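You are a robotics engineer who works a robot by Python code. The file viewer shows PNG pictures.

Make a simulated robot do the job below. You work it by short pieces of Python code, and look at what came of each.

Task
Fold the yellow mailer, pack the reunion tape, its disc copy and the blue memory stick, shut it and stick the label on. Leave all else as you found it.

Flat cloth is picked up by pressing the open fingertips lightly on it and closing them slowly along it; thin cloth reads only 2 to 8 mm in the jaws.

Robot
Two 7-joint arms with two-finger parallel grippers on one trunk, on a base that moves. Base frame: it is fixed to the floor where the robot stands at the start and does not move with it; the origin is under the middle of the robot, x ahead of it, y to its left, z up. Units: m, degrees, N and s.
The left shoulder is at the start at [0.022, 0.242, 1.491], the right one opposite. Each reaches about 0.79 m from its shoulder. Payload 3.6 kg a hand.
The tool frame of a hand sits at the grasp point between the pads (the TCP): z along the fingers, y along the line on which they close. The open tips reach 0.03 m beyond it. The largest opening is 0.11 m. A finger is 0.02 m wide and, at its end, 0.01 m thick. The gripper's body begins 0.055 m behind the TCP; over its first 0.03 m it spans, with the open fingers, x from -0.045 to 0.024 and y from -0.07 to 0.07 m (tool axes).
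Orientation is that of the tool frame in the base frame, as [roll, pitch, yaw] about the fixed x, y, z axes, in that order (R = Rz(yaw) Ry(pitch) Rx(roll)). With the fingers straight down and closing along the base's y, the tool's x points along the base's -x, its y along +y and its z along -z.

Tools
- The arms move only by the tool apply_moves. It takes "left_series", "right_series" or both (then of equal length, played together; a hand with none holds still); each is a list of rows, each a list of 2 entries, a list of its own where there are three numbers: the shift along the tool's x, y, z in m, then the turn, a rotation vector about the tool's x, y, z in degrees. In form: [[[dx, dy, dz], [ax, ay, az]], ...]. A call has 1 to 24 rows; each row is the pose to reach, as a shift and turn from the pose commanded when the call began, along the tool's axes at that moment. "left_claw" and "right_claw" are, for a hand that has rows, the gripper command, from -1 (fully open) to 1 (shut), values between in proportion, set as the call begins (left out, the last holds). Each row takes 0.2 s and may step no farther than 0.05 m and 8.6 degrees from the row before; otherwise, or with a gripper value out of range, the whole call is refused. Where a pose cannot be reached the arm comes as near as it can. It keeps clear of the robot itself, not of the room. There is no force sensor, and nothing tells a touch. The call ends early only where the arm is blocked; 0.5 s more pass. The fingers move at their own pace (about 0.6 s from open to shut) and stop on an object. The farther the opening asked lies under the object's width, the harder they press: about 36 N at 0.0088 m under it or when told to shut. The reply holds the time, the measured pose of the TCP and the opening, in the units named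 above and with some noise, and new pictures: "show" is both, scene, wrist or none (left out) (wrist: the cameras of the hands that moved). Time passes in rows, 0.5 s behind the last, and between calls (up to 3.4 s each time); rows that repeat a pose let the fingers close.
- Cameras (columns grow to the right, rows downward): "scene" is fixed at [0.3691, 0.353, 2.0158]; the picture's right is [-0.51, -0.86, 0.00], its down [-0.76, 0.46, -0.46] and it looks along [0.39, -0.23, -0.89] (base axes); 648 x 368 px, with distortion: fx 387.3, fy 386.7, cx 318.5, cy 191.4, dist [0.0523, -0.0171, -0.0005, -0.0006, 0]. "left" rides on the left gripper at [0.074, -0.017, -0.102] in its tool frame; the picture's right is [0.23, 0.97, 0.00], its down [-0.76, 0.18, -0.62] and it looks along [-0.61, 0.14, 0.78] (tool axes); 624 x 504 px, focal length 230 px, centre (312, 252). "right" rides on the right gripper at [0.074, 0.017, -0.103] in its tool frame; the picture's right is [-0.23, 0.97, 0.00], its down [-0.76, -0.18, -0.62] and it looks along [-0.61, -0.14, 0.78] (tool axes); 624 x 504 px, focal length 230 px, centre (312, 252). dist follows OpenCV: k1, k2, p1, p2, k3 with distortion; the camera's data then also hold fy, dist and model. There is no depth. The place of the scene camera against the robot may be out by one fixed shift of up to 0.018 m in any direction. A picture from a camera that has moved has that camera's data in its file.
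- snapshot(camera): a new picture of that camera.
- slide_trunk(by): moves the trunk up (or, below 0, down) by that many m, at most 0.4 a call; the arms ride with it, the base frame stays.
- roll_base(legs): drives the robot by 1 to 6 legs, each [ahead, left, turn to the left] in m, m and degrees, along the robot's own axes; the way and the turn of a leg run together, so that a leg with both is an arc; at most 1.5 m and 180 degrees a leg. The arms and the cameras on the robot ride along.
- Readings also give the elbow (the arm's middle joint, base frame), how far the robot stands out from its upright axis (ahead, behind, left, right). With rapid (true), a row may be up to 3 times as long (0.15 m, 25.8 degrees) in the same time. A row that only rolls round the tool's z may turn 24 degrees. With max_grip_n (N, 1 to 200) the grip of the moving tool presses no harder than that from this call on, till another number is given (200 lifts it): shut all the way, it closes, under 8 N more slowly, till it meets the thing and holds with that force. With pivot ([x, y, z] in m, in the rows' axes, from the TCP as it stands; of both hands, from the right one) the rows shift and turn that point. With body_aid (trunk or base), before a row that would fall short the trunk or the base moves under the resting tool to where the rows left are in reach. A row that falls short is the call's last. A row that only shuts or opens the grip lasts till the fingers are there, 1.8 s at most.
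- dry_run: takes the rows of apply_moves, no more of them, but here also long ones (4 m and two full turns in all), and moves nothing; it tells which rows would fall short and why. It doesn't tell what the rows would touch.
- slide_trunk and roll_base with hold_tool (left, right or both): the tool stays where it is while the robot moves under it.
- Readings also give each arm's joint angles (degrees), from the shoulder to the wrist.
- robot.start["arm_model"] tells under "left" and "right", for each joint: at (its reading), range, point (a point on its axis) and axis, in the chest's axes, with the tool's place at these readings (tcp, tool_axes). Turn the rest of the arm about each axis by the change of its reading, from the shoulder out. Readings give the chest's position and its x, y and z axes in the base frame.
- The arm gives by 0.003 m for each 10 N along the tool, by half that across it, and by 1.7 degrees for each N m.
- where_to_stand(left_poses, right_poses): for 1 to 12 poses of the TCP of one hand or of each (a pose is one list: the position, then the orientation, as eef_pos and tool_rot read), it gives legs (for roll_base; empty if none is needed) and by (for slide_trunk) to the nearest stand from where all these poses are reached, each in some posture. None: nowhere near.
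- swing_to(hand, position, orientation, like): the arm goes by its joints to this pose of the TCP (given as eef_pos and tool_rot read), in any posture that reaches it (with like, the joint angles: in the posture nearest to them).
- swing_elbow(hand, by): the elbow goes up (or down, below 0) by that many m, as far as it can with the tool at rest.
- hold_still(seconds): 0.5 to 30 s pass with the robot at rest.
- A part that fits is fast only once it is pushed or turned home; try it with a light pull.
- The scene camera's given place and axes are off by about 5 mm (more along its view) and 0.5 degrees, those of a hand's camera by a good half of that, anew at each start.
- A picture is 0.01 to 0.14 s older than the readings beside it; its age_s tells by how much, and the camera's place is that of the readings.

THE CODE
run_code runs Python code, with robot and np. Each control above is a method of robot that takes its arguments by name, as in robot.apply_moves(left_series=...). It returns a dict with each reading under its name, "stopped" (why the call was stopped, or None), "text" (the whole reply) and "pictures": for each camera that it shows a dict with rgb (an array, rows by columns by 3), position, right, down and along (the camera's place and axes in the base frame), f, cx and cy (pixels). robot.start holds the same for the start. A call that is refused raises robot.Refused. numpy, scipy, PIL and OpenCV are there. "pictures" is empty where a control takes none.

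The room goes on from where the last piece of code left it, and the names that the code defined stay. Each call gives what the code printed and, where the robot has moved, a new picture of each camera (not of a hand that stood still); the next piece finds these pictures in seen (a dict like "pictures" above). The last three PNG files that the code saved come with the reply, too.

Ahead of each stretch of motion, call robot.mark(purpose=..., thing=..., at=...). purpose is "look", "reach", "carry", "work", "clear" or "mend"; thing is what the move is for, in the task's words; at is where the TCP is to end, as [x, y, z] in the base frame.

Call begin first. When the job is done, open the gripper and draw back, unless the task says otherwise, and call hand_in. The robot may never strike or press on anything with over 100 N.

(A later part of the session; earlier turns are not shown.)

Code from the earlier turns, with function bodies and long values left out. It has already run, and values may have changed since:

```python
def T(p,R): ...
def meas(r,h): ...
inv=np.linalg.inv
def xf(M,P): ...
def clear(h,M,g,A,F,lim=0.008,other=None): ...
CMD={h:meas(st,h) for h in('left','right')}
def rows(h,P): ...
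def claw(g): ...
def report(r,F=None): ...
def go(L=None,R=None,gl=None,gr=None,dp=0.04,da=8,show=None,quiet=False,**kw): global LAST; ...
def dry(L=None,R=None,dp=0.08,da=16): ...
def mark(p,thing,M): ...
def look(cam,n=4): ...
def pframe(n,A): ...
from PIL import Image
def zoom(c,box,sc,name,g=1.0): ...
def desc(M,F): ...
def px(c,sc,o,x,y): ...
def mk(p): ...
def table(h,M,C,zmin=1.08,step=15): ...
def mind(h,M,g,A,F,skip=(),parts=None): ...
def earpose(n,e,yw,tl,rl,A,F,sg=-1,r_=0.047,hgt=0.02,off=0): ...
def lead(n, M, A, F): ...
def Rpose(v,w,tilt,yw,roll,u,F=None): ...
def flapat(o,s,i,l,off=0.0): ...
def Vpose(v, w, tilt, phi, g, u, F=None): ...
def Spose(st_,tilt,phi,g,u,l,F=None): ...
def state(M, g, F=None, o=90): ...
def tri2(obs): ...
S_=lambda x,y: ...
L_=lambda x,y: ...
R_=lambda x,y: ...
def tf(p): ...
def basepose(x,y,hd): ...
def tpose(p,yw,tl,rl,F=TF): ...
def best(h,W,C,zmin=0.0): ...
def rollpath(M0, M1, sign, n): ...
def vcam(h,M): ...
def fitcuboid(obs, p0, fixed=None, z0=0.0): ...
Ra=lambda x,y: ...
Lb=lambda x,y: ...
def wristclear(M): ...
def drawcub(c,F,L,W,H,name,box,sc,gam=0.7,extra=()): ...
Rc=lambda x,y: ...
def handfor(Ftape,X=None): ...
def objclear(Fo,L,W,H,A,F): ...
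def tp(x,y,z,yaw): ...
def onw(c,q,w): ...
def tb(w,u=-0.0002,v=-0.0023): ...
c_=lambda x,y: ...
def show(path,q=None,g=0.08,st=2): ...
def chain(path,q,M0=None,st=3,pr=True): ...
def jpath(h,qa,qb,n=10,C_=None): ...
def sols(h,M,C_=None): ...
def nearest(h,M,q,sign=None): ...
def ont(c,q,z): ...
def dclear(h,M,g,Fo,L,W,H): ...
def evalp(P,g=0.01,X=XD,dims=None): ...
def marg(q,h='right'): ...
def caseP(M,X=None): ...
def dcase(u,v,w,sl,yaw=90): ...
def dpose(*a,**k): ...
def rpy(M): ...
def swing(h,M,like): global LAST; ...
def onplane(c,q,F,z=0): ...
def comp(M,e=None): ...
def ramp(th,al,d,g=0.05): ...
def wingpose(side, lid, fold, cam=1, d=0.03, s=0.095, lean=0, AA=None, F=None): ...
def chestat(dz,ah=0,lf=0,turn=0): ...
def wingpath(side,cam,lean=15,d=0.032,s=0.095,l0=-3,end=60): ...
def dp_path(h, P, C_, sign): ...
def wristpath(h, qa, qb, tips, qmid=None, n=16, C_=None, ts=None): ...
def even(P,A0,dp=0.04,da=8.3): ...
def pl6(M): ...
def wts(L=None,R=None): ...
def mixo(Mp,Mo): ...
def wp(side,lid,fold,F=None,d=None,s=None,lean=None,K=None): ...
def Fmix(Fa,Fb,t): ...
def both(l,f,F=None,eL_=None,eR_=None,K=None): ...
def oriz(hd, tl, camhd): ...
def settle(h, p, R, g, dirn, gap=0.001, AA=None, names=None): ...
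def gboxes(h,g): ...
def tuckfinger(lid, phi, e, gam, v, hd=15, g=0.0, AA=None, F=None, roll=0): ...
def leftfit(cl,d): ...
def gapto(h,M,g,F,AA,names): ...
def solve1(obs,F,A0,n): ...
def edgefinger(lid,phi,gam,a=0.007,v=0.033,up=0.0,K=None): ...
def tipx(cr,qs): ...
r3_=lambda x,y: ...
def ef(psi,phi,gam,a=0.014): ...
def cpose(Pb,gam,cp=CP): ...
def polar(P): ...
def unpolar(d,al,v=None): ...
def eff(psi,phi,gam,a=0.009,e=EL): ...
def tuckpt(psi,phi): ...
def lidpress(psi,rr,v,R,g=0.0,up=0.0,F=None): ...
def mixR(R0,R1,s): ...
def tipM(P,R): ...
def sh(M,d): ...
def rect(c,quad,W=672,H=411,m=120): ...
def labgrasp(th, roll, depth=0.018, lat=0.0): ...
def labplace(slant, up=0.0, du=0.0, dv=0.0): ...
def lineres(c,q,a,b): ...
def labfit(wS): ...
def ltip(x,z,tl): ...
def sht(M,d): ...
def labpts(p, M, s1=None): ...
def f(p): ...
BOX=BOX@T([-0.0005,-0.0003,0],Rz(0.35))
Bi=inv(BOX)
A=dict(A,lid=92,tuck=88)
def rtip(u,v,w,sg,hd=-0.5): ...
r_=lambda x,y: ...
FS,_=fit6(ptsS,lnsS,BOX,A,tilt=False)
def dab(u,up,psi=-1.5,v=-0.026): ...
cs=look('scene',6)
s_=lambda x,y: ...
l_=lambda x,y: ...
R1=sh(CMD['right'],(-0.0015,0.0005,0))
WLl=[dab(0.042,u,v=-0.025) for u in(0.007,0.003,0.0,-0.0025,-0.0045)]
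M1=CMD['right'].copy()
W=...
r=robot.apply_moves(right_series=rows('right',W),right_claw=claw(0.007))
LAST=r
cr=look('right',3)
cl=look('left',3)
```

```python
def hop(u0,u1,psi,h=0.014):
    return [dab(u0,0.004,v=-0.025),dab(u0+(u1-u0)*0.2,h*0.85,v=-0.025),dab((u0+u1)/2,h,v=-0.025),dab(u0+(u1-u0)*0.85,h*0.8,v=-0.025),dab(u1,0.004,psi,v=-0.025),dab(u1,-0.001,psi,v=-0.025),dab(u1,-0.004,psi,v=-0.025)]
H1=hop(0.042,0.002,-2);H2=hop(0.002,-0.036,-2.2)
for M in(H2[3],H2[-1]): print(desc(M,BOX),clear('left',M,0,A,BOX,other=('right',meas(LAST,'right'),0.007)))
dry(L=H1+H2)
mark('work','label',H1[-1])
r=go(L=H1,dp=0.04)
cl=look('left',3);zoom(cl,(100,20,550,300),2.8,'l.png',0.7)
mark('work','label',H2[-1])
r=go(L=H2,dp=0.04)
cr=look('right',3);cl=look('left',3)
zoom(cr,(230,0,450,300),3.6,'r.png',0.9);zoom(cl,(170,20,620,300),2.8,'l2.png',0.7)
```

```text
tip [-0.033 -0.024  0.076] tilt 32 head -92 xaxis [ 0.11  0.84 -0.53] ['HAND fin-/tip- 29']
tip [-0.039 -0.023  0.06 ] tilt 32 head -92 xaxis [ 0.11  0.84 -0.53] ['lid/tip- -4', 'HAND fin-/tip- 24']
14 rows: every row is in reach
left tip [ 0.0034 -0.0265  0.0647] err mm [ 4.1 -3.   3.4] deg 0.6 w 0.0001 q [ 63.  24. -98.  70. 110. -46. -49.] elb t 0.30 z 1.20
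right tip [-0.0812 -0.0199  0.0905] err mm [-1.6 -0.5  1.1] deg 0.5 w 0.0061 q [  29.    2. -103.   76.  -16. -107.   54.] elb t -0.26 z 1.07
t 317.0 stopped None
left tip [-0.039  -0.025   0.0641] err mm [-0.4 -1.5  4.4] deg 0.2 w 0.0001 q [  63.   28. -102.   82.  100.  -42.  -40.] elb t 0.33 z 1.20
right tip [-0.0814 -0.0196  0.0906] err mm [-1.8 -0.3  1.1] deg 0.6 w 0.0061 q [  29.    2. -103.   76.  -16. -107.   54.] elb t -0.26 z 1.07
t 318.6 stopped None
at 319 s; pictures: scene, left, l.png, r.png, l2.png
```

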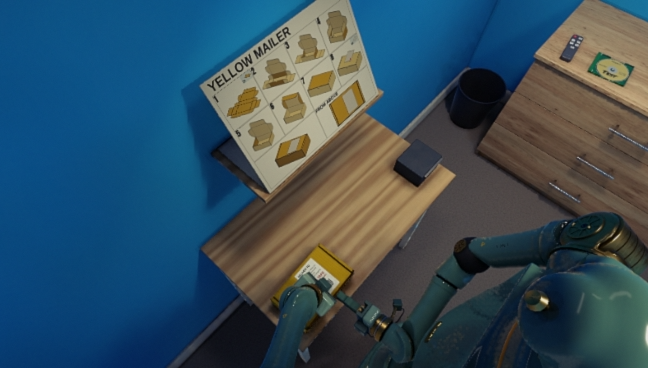

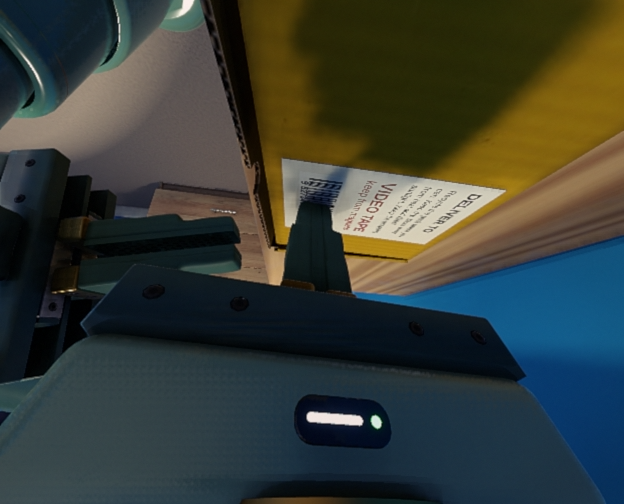

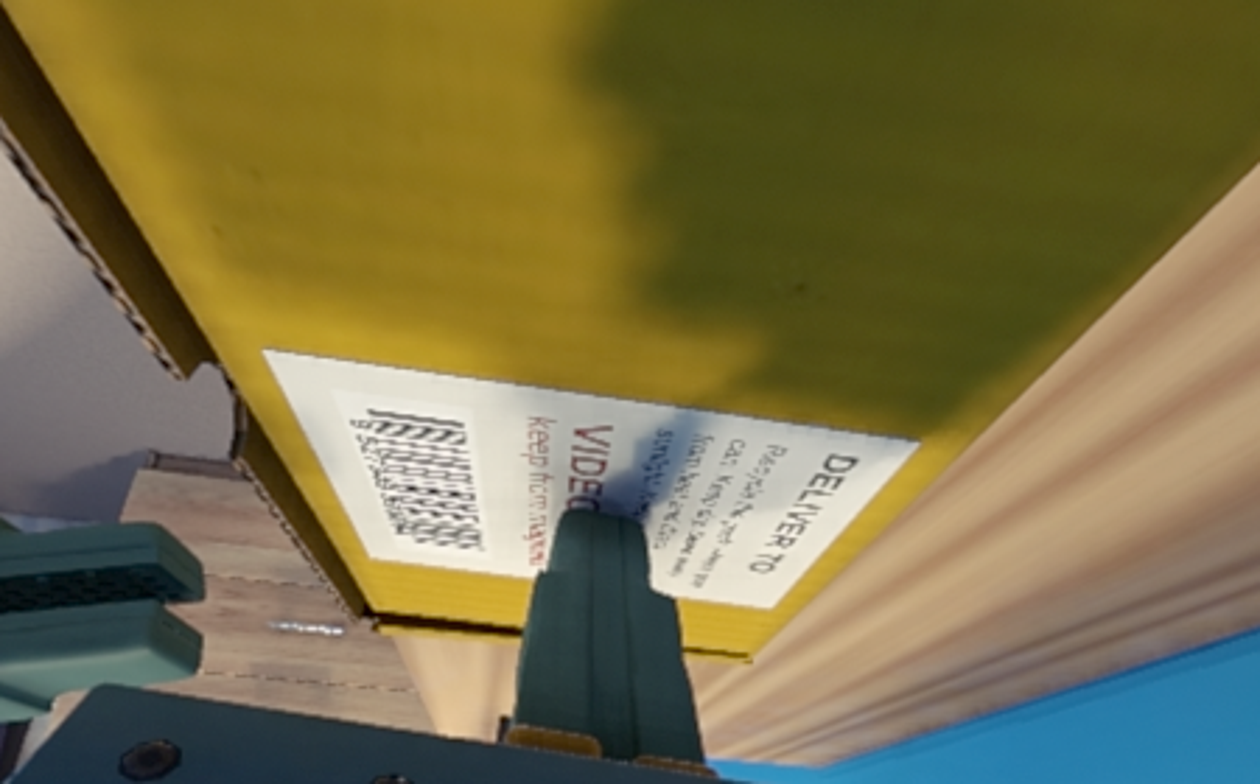

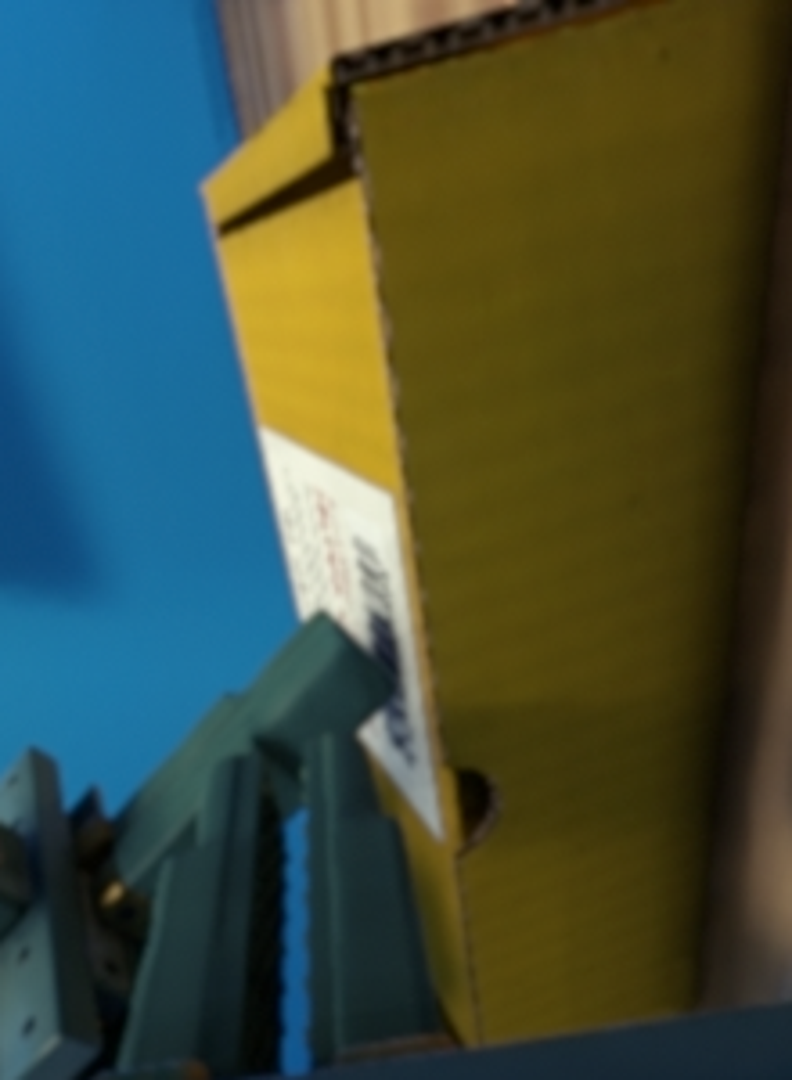

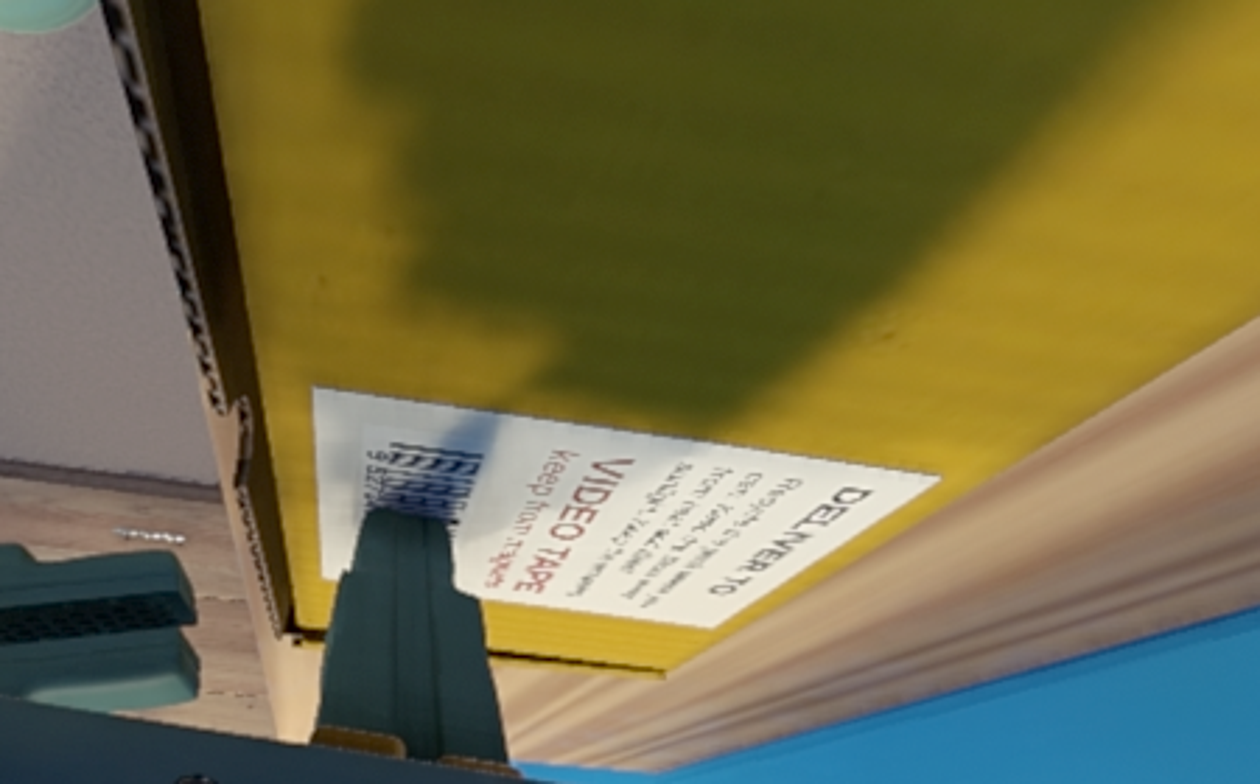

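```python
L0=CMD['left'].copy();R0=CMD['right'].copy()
La=[sh(L0,d) for d in[(0,0.0005,0.008),(0,0.004,0.022),(0,0.014,0.040)]]
Ra=[sh(R0,d) for d in[(-0.001,-0.006,0.003),(-0.003,-0.022,0.012),(-0.005,-0.046,0.025)]]
Lb=[sh(L0,d) for d in[(0,0.035,0.062),(0,0.068,0.085),(0,0.105,0.103),(0,0.142,0.116),(0,0.172,0.124),(0,0.19,0.128)]]
Rb=[sh(R0,d) for d in[(-0.007,-0.08,0.04),(-0.009,-0.12,0.054),(-0.011,-0.16,0.065),(-0.012,-0.2,0.073),(-0.013,-0.232,0.078),(-0.013,-0.25,0.08)]]
for a,b in zip(Lb,Rb): print(clear('left',a,0.11,A,BOX,other=('right',b,0.11)),clear('right',b,0.11,A,BOX))
dry(L=La+Lb,R=Ra+Rb)
mark('clear','yellow mailer',Lb[-1])
r=go(L=La,R=Ra,dp=0.049,quiet=True)
r=go(L=Lb,R=Rb,gl=0.11,gr=0.11,dp=0.049)
cr=look('right',4);cl=look('left',4);cs=look('scene',8)
zoom(cs,(250,230,370,350),9,'s.png',0.8);zoom(cl,(120,60,500,330),3.2,'l.png',0.7)
```

```text
[] []
[] []
[] []
[] []
[] []
[] []
9 rows: every row is in reach
left tip [-0.0363  0.1636  0.1869] err mm [ 2.3 -2.9 -0.7] deg 0.2 w 0.11 q [ 74.  61. -97. 100. 123. -59. -54.] elb t 0.46 z 1.28
right tip [-0.092  -0.2721  0.1708] err mm [ 0.6 -2.8  1.4] deg 0.4 w 0.1096 q [  38.   50. -109.  121.  -22. -104.   56.] elb t -0.50 z 1.16
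t 321.4 stopped None
at 321 s; pictures: scene, right, left, s.png, l.png
```

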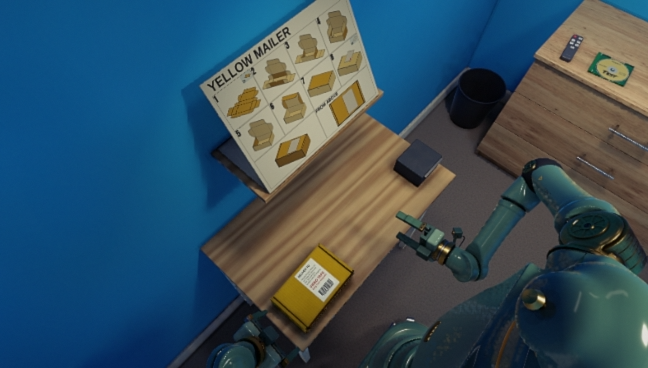

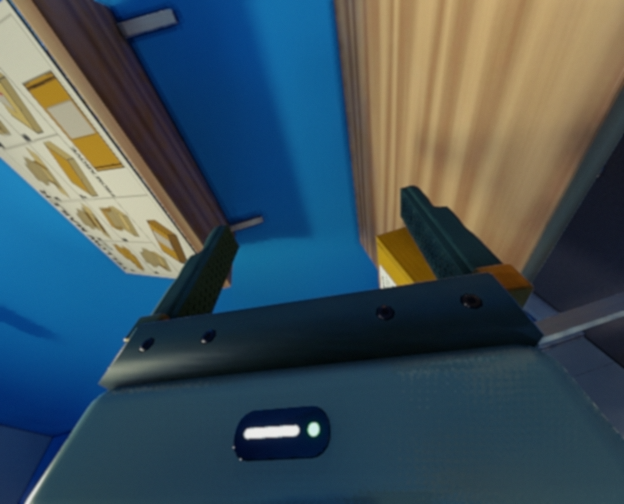

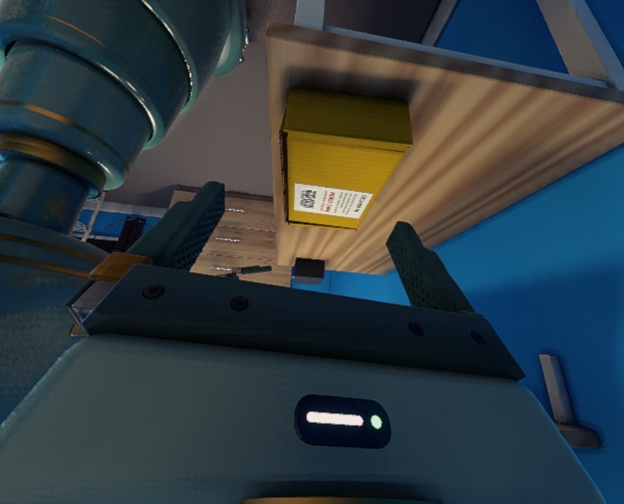

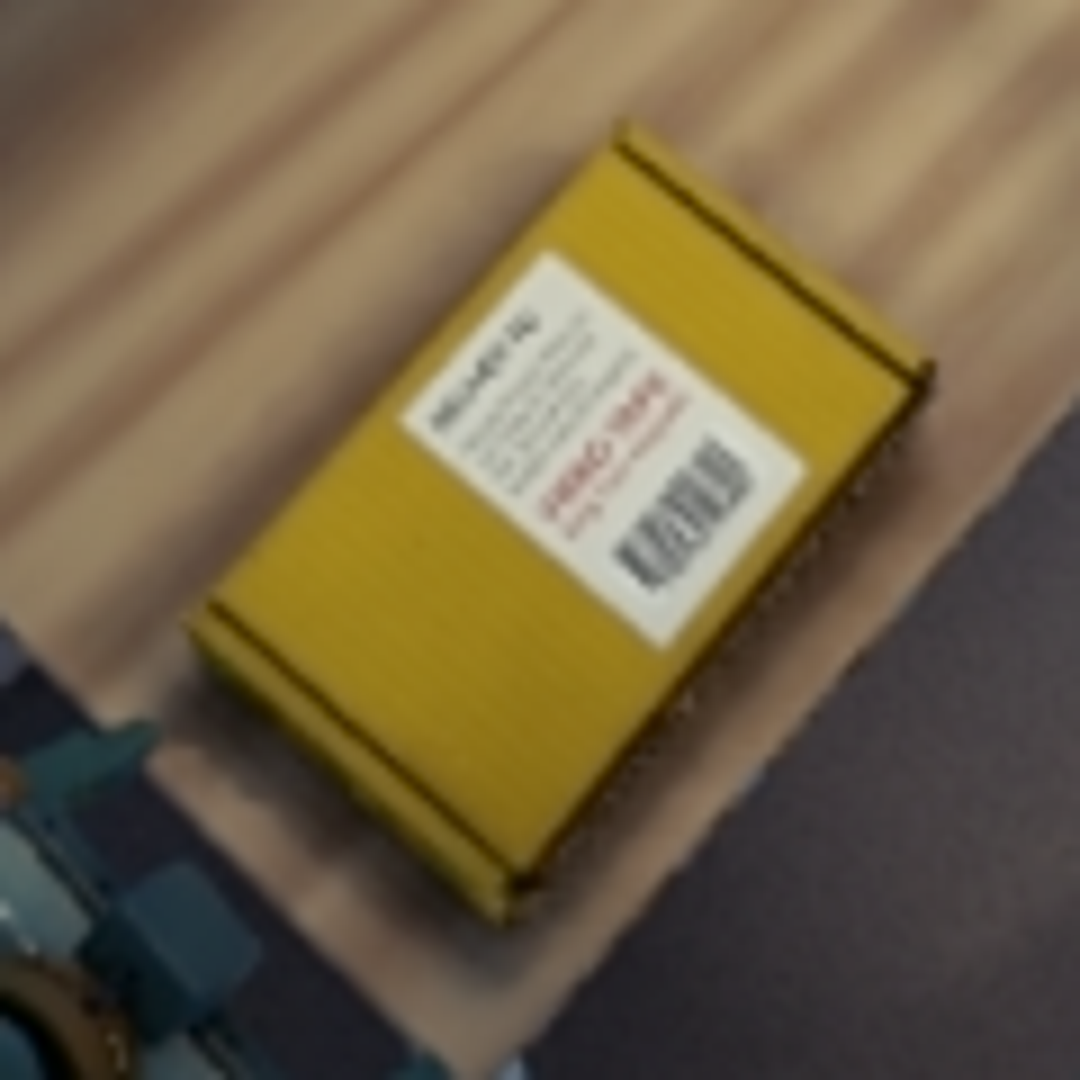

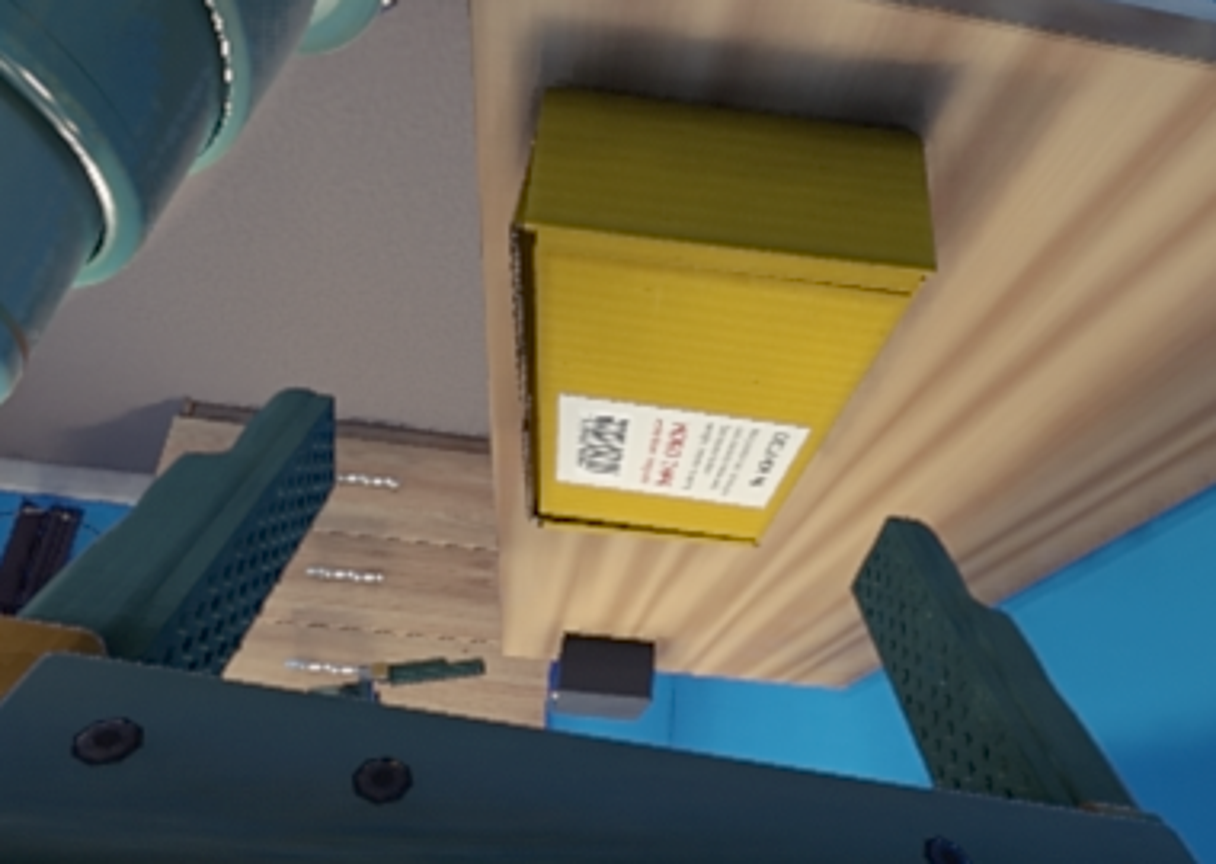

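```python
s_=lambda x,y:px(cs,9,(250,230),x,y)
G=FS@pframe('lid',A)
K=np.array([xf(inv(FS),onplane(cs,s_(*q),G,-0.002))[0] for q in[(399,418),(548,247),(808,468),(664,652)]]);print(K.round(4),'centre',K.mean(0).round(4),'yaw %.1f'%np.degrees(np.arctan2(*(K[0]+K[1]-K[2]-K[3])[[1,0]])))
a=robot.start['pictures']['scene']['rgb'];b=np.clip(cs['rgb'],0,255).astype(np.uint8)
Image.fromarray(np.vstack([a,b])).resize((1166,1325),Image.LANCZOS).save('cmp.png')
```

```text
[[ 0.0597  0.0176  0.0627]
 [ 0.0595 -0.0588  0.0627]
 [-0.0547 -0.0572  0.0588]
 [-0.0557  0.0195  0.0587]] centre [ 0.0022 -0.0197  0.0607] yaw -0.9
at 321 s; pictures: cmp.png
```

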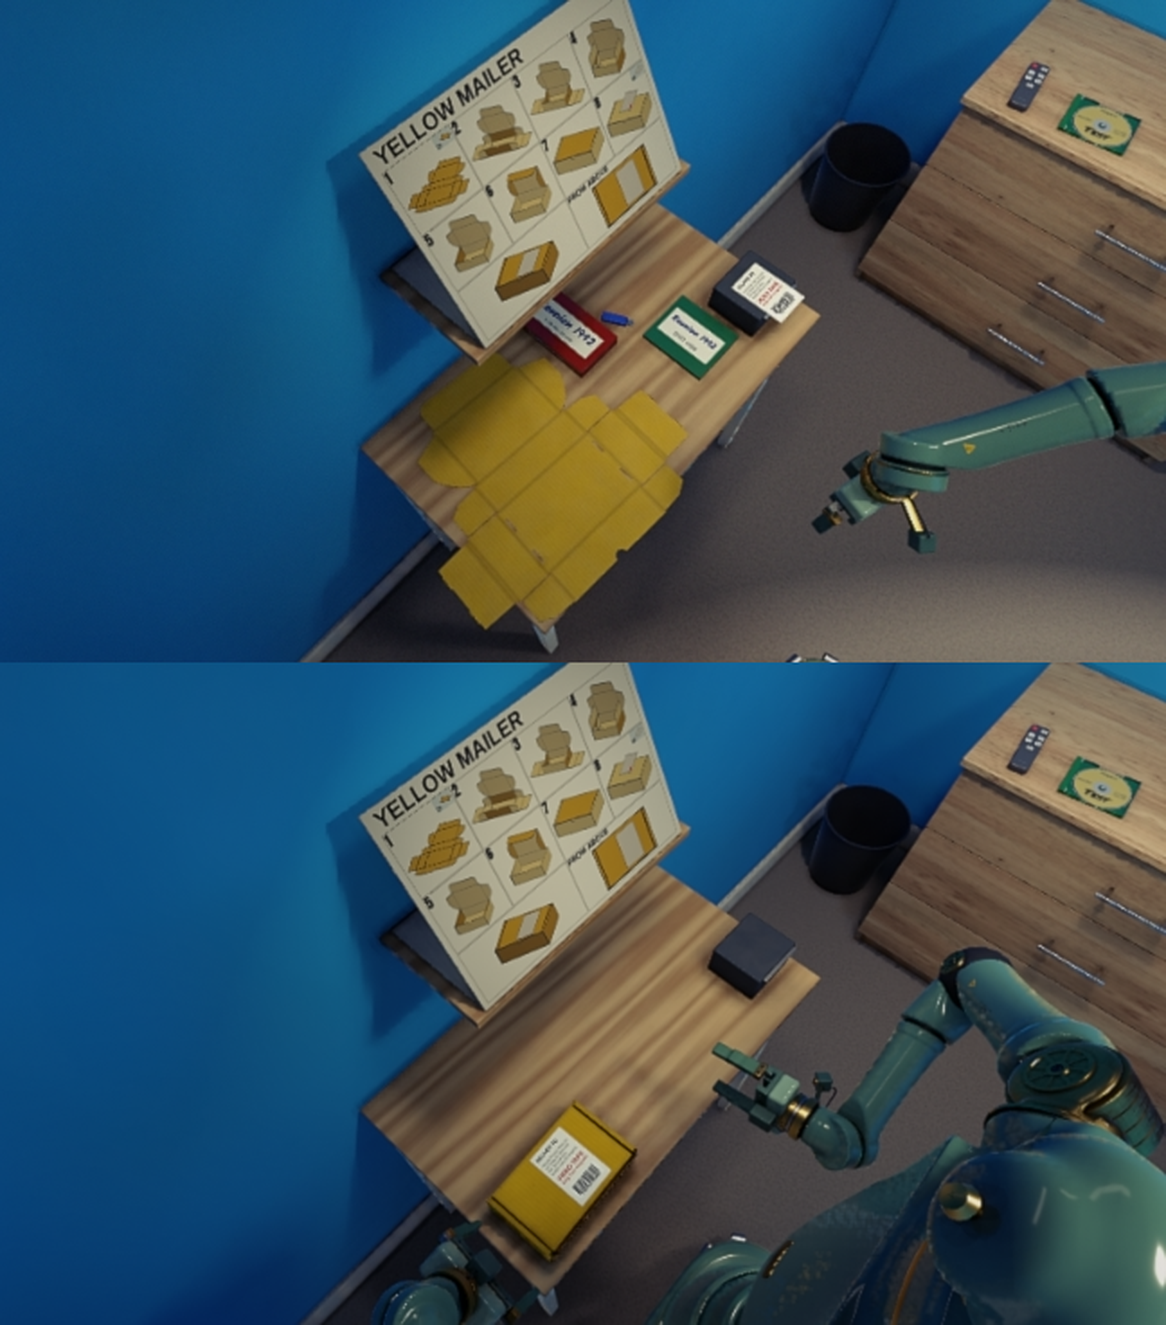

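Request:
hand_in()

```text
Handed in.
```

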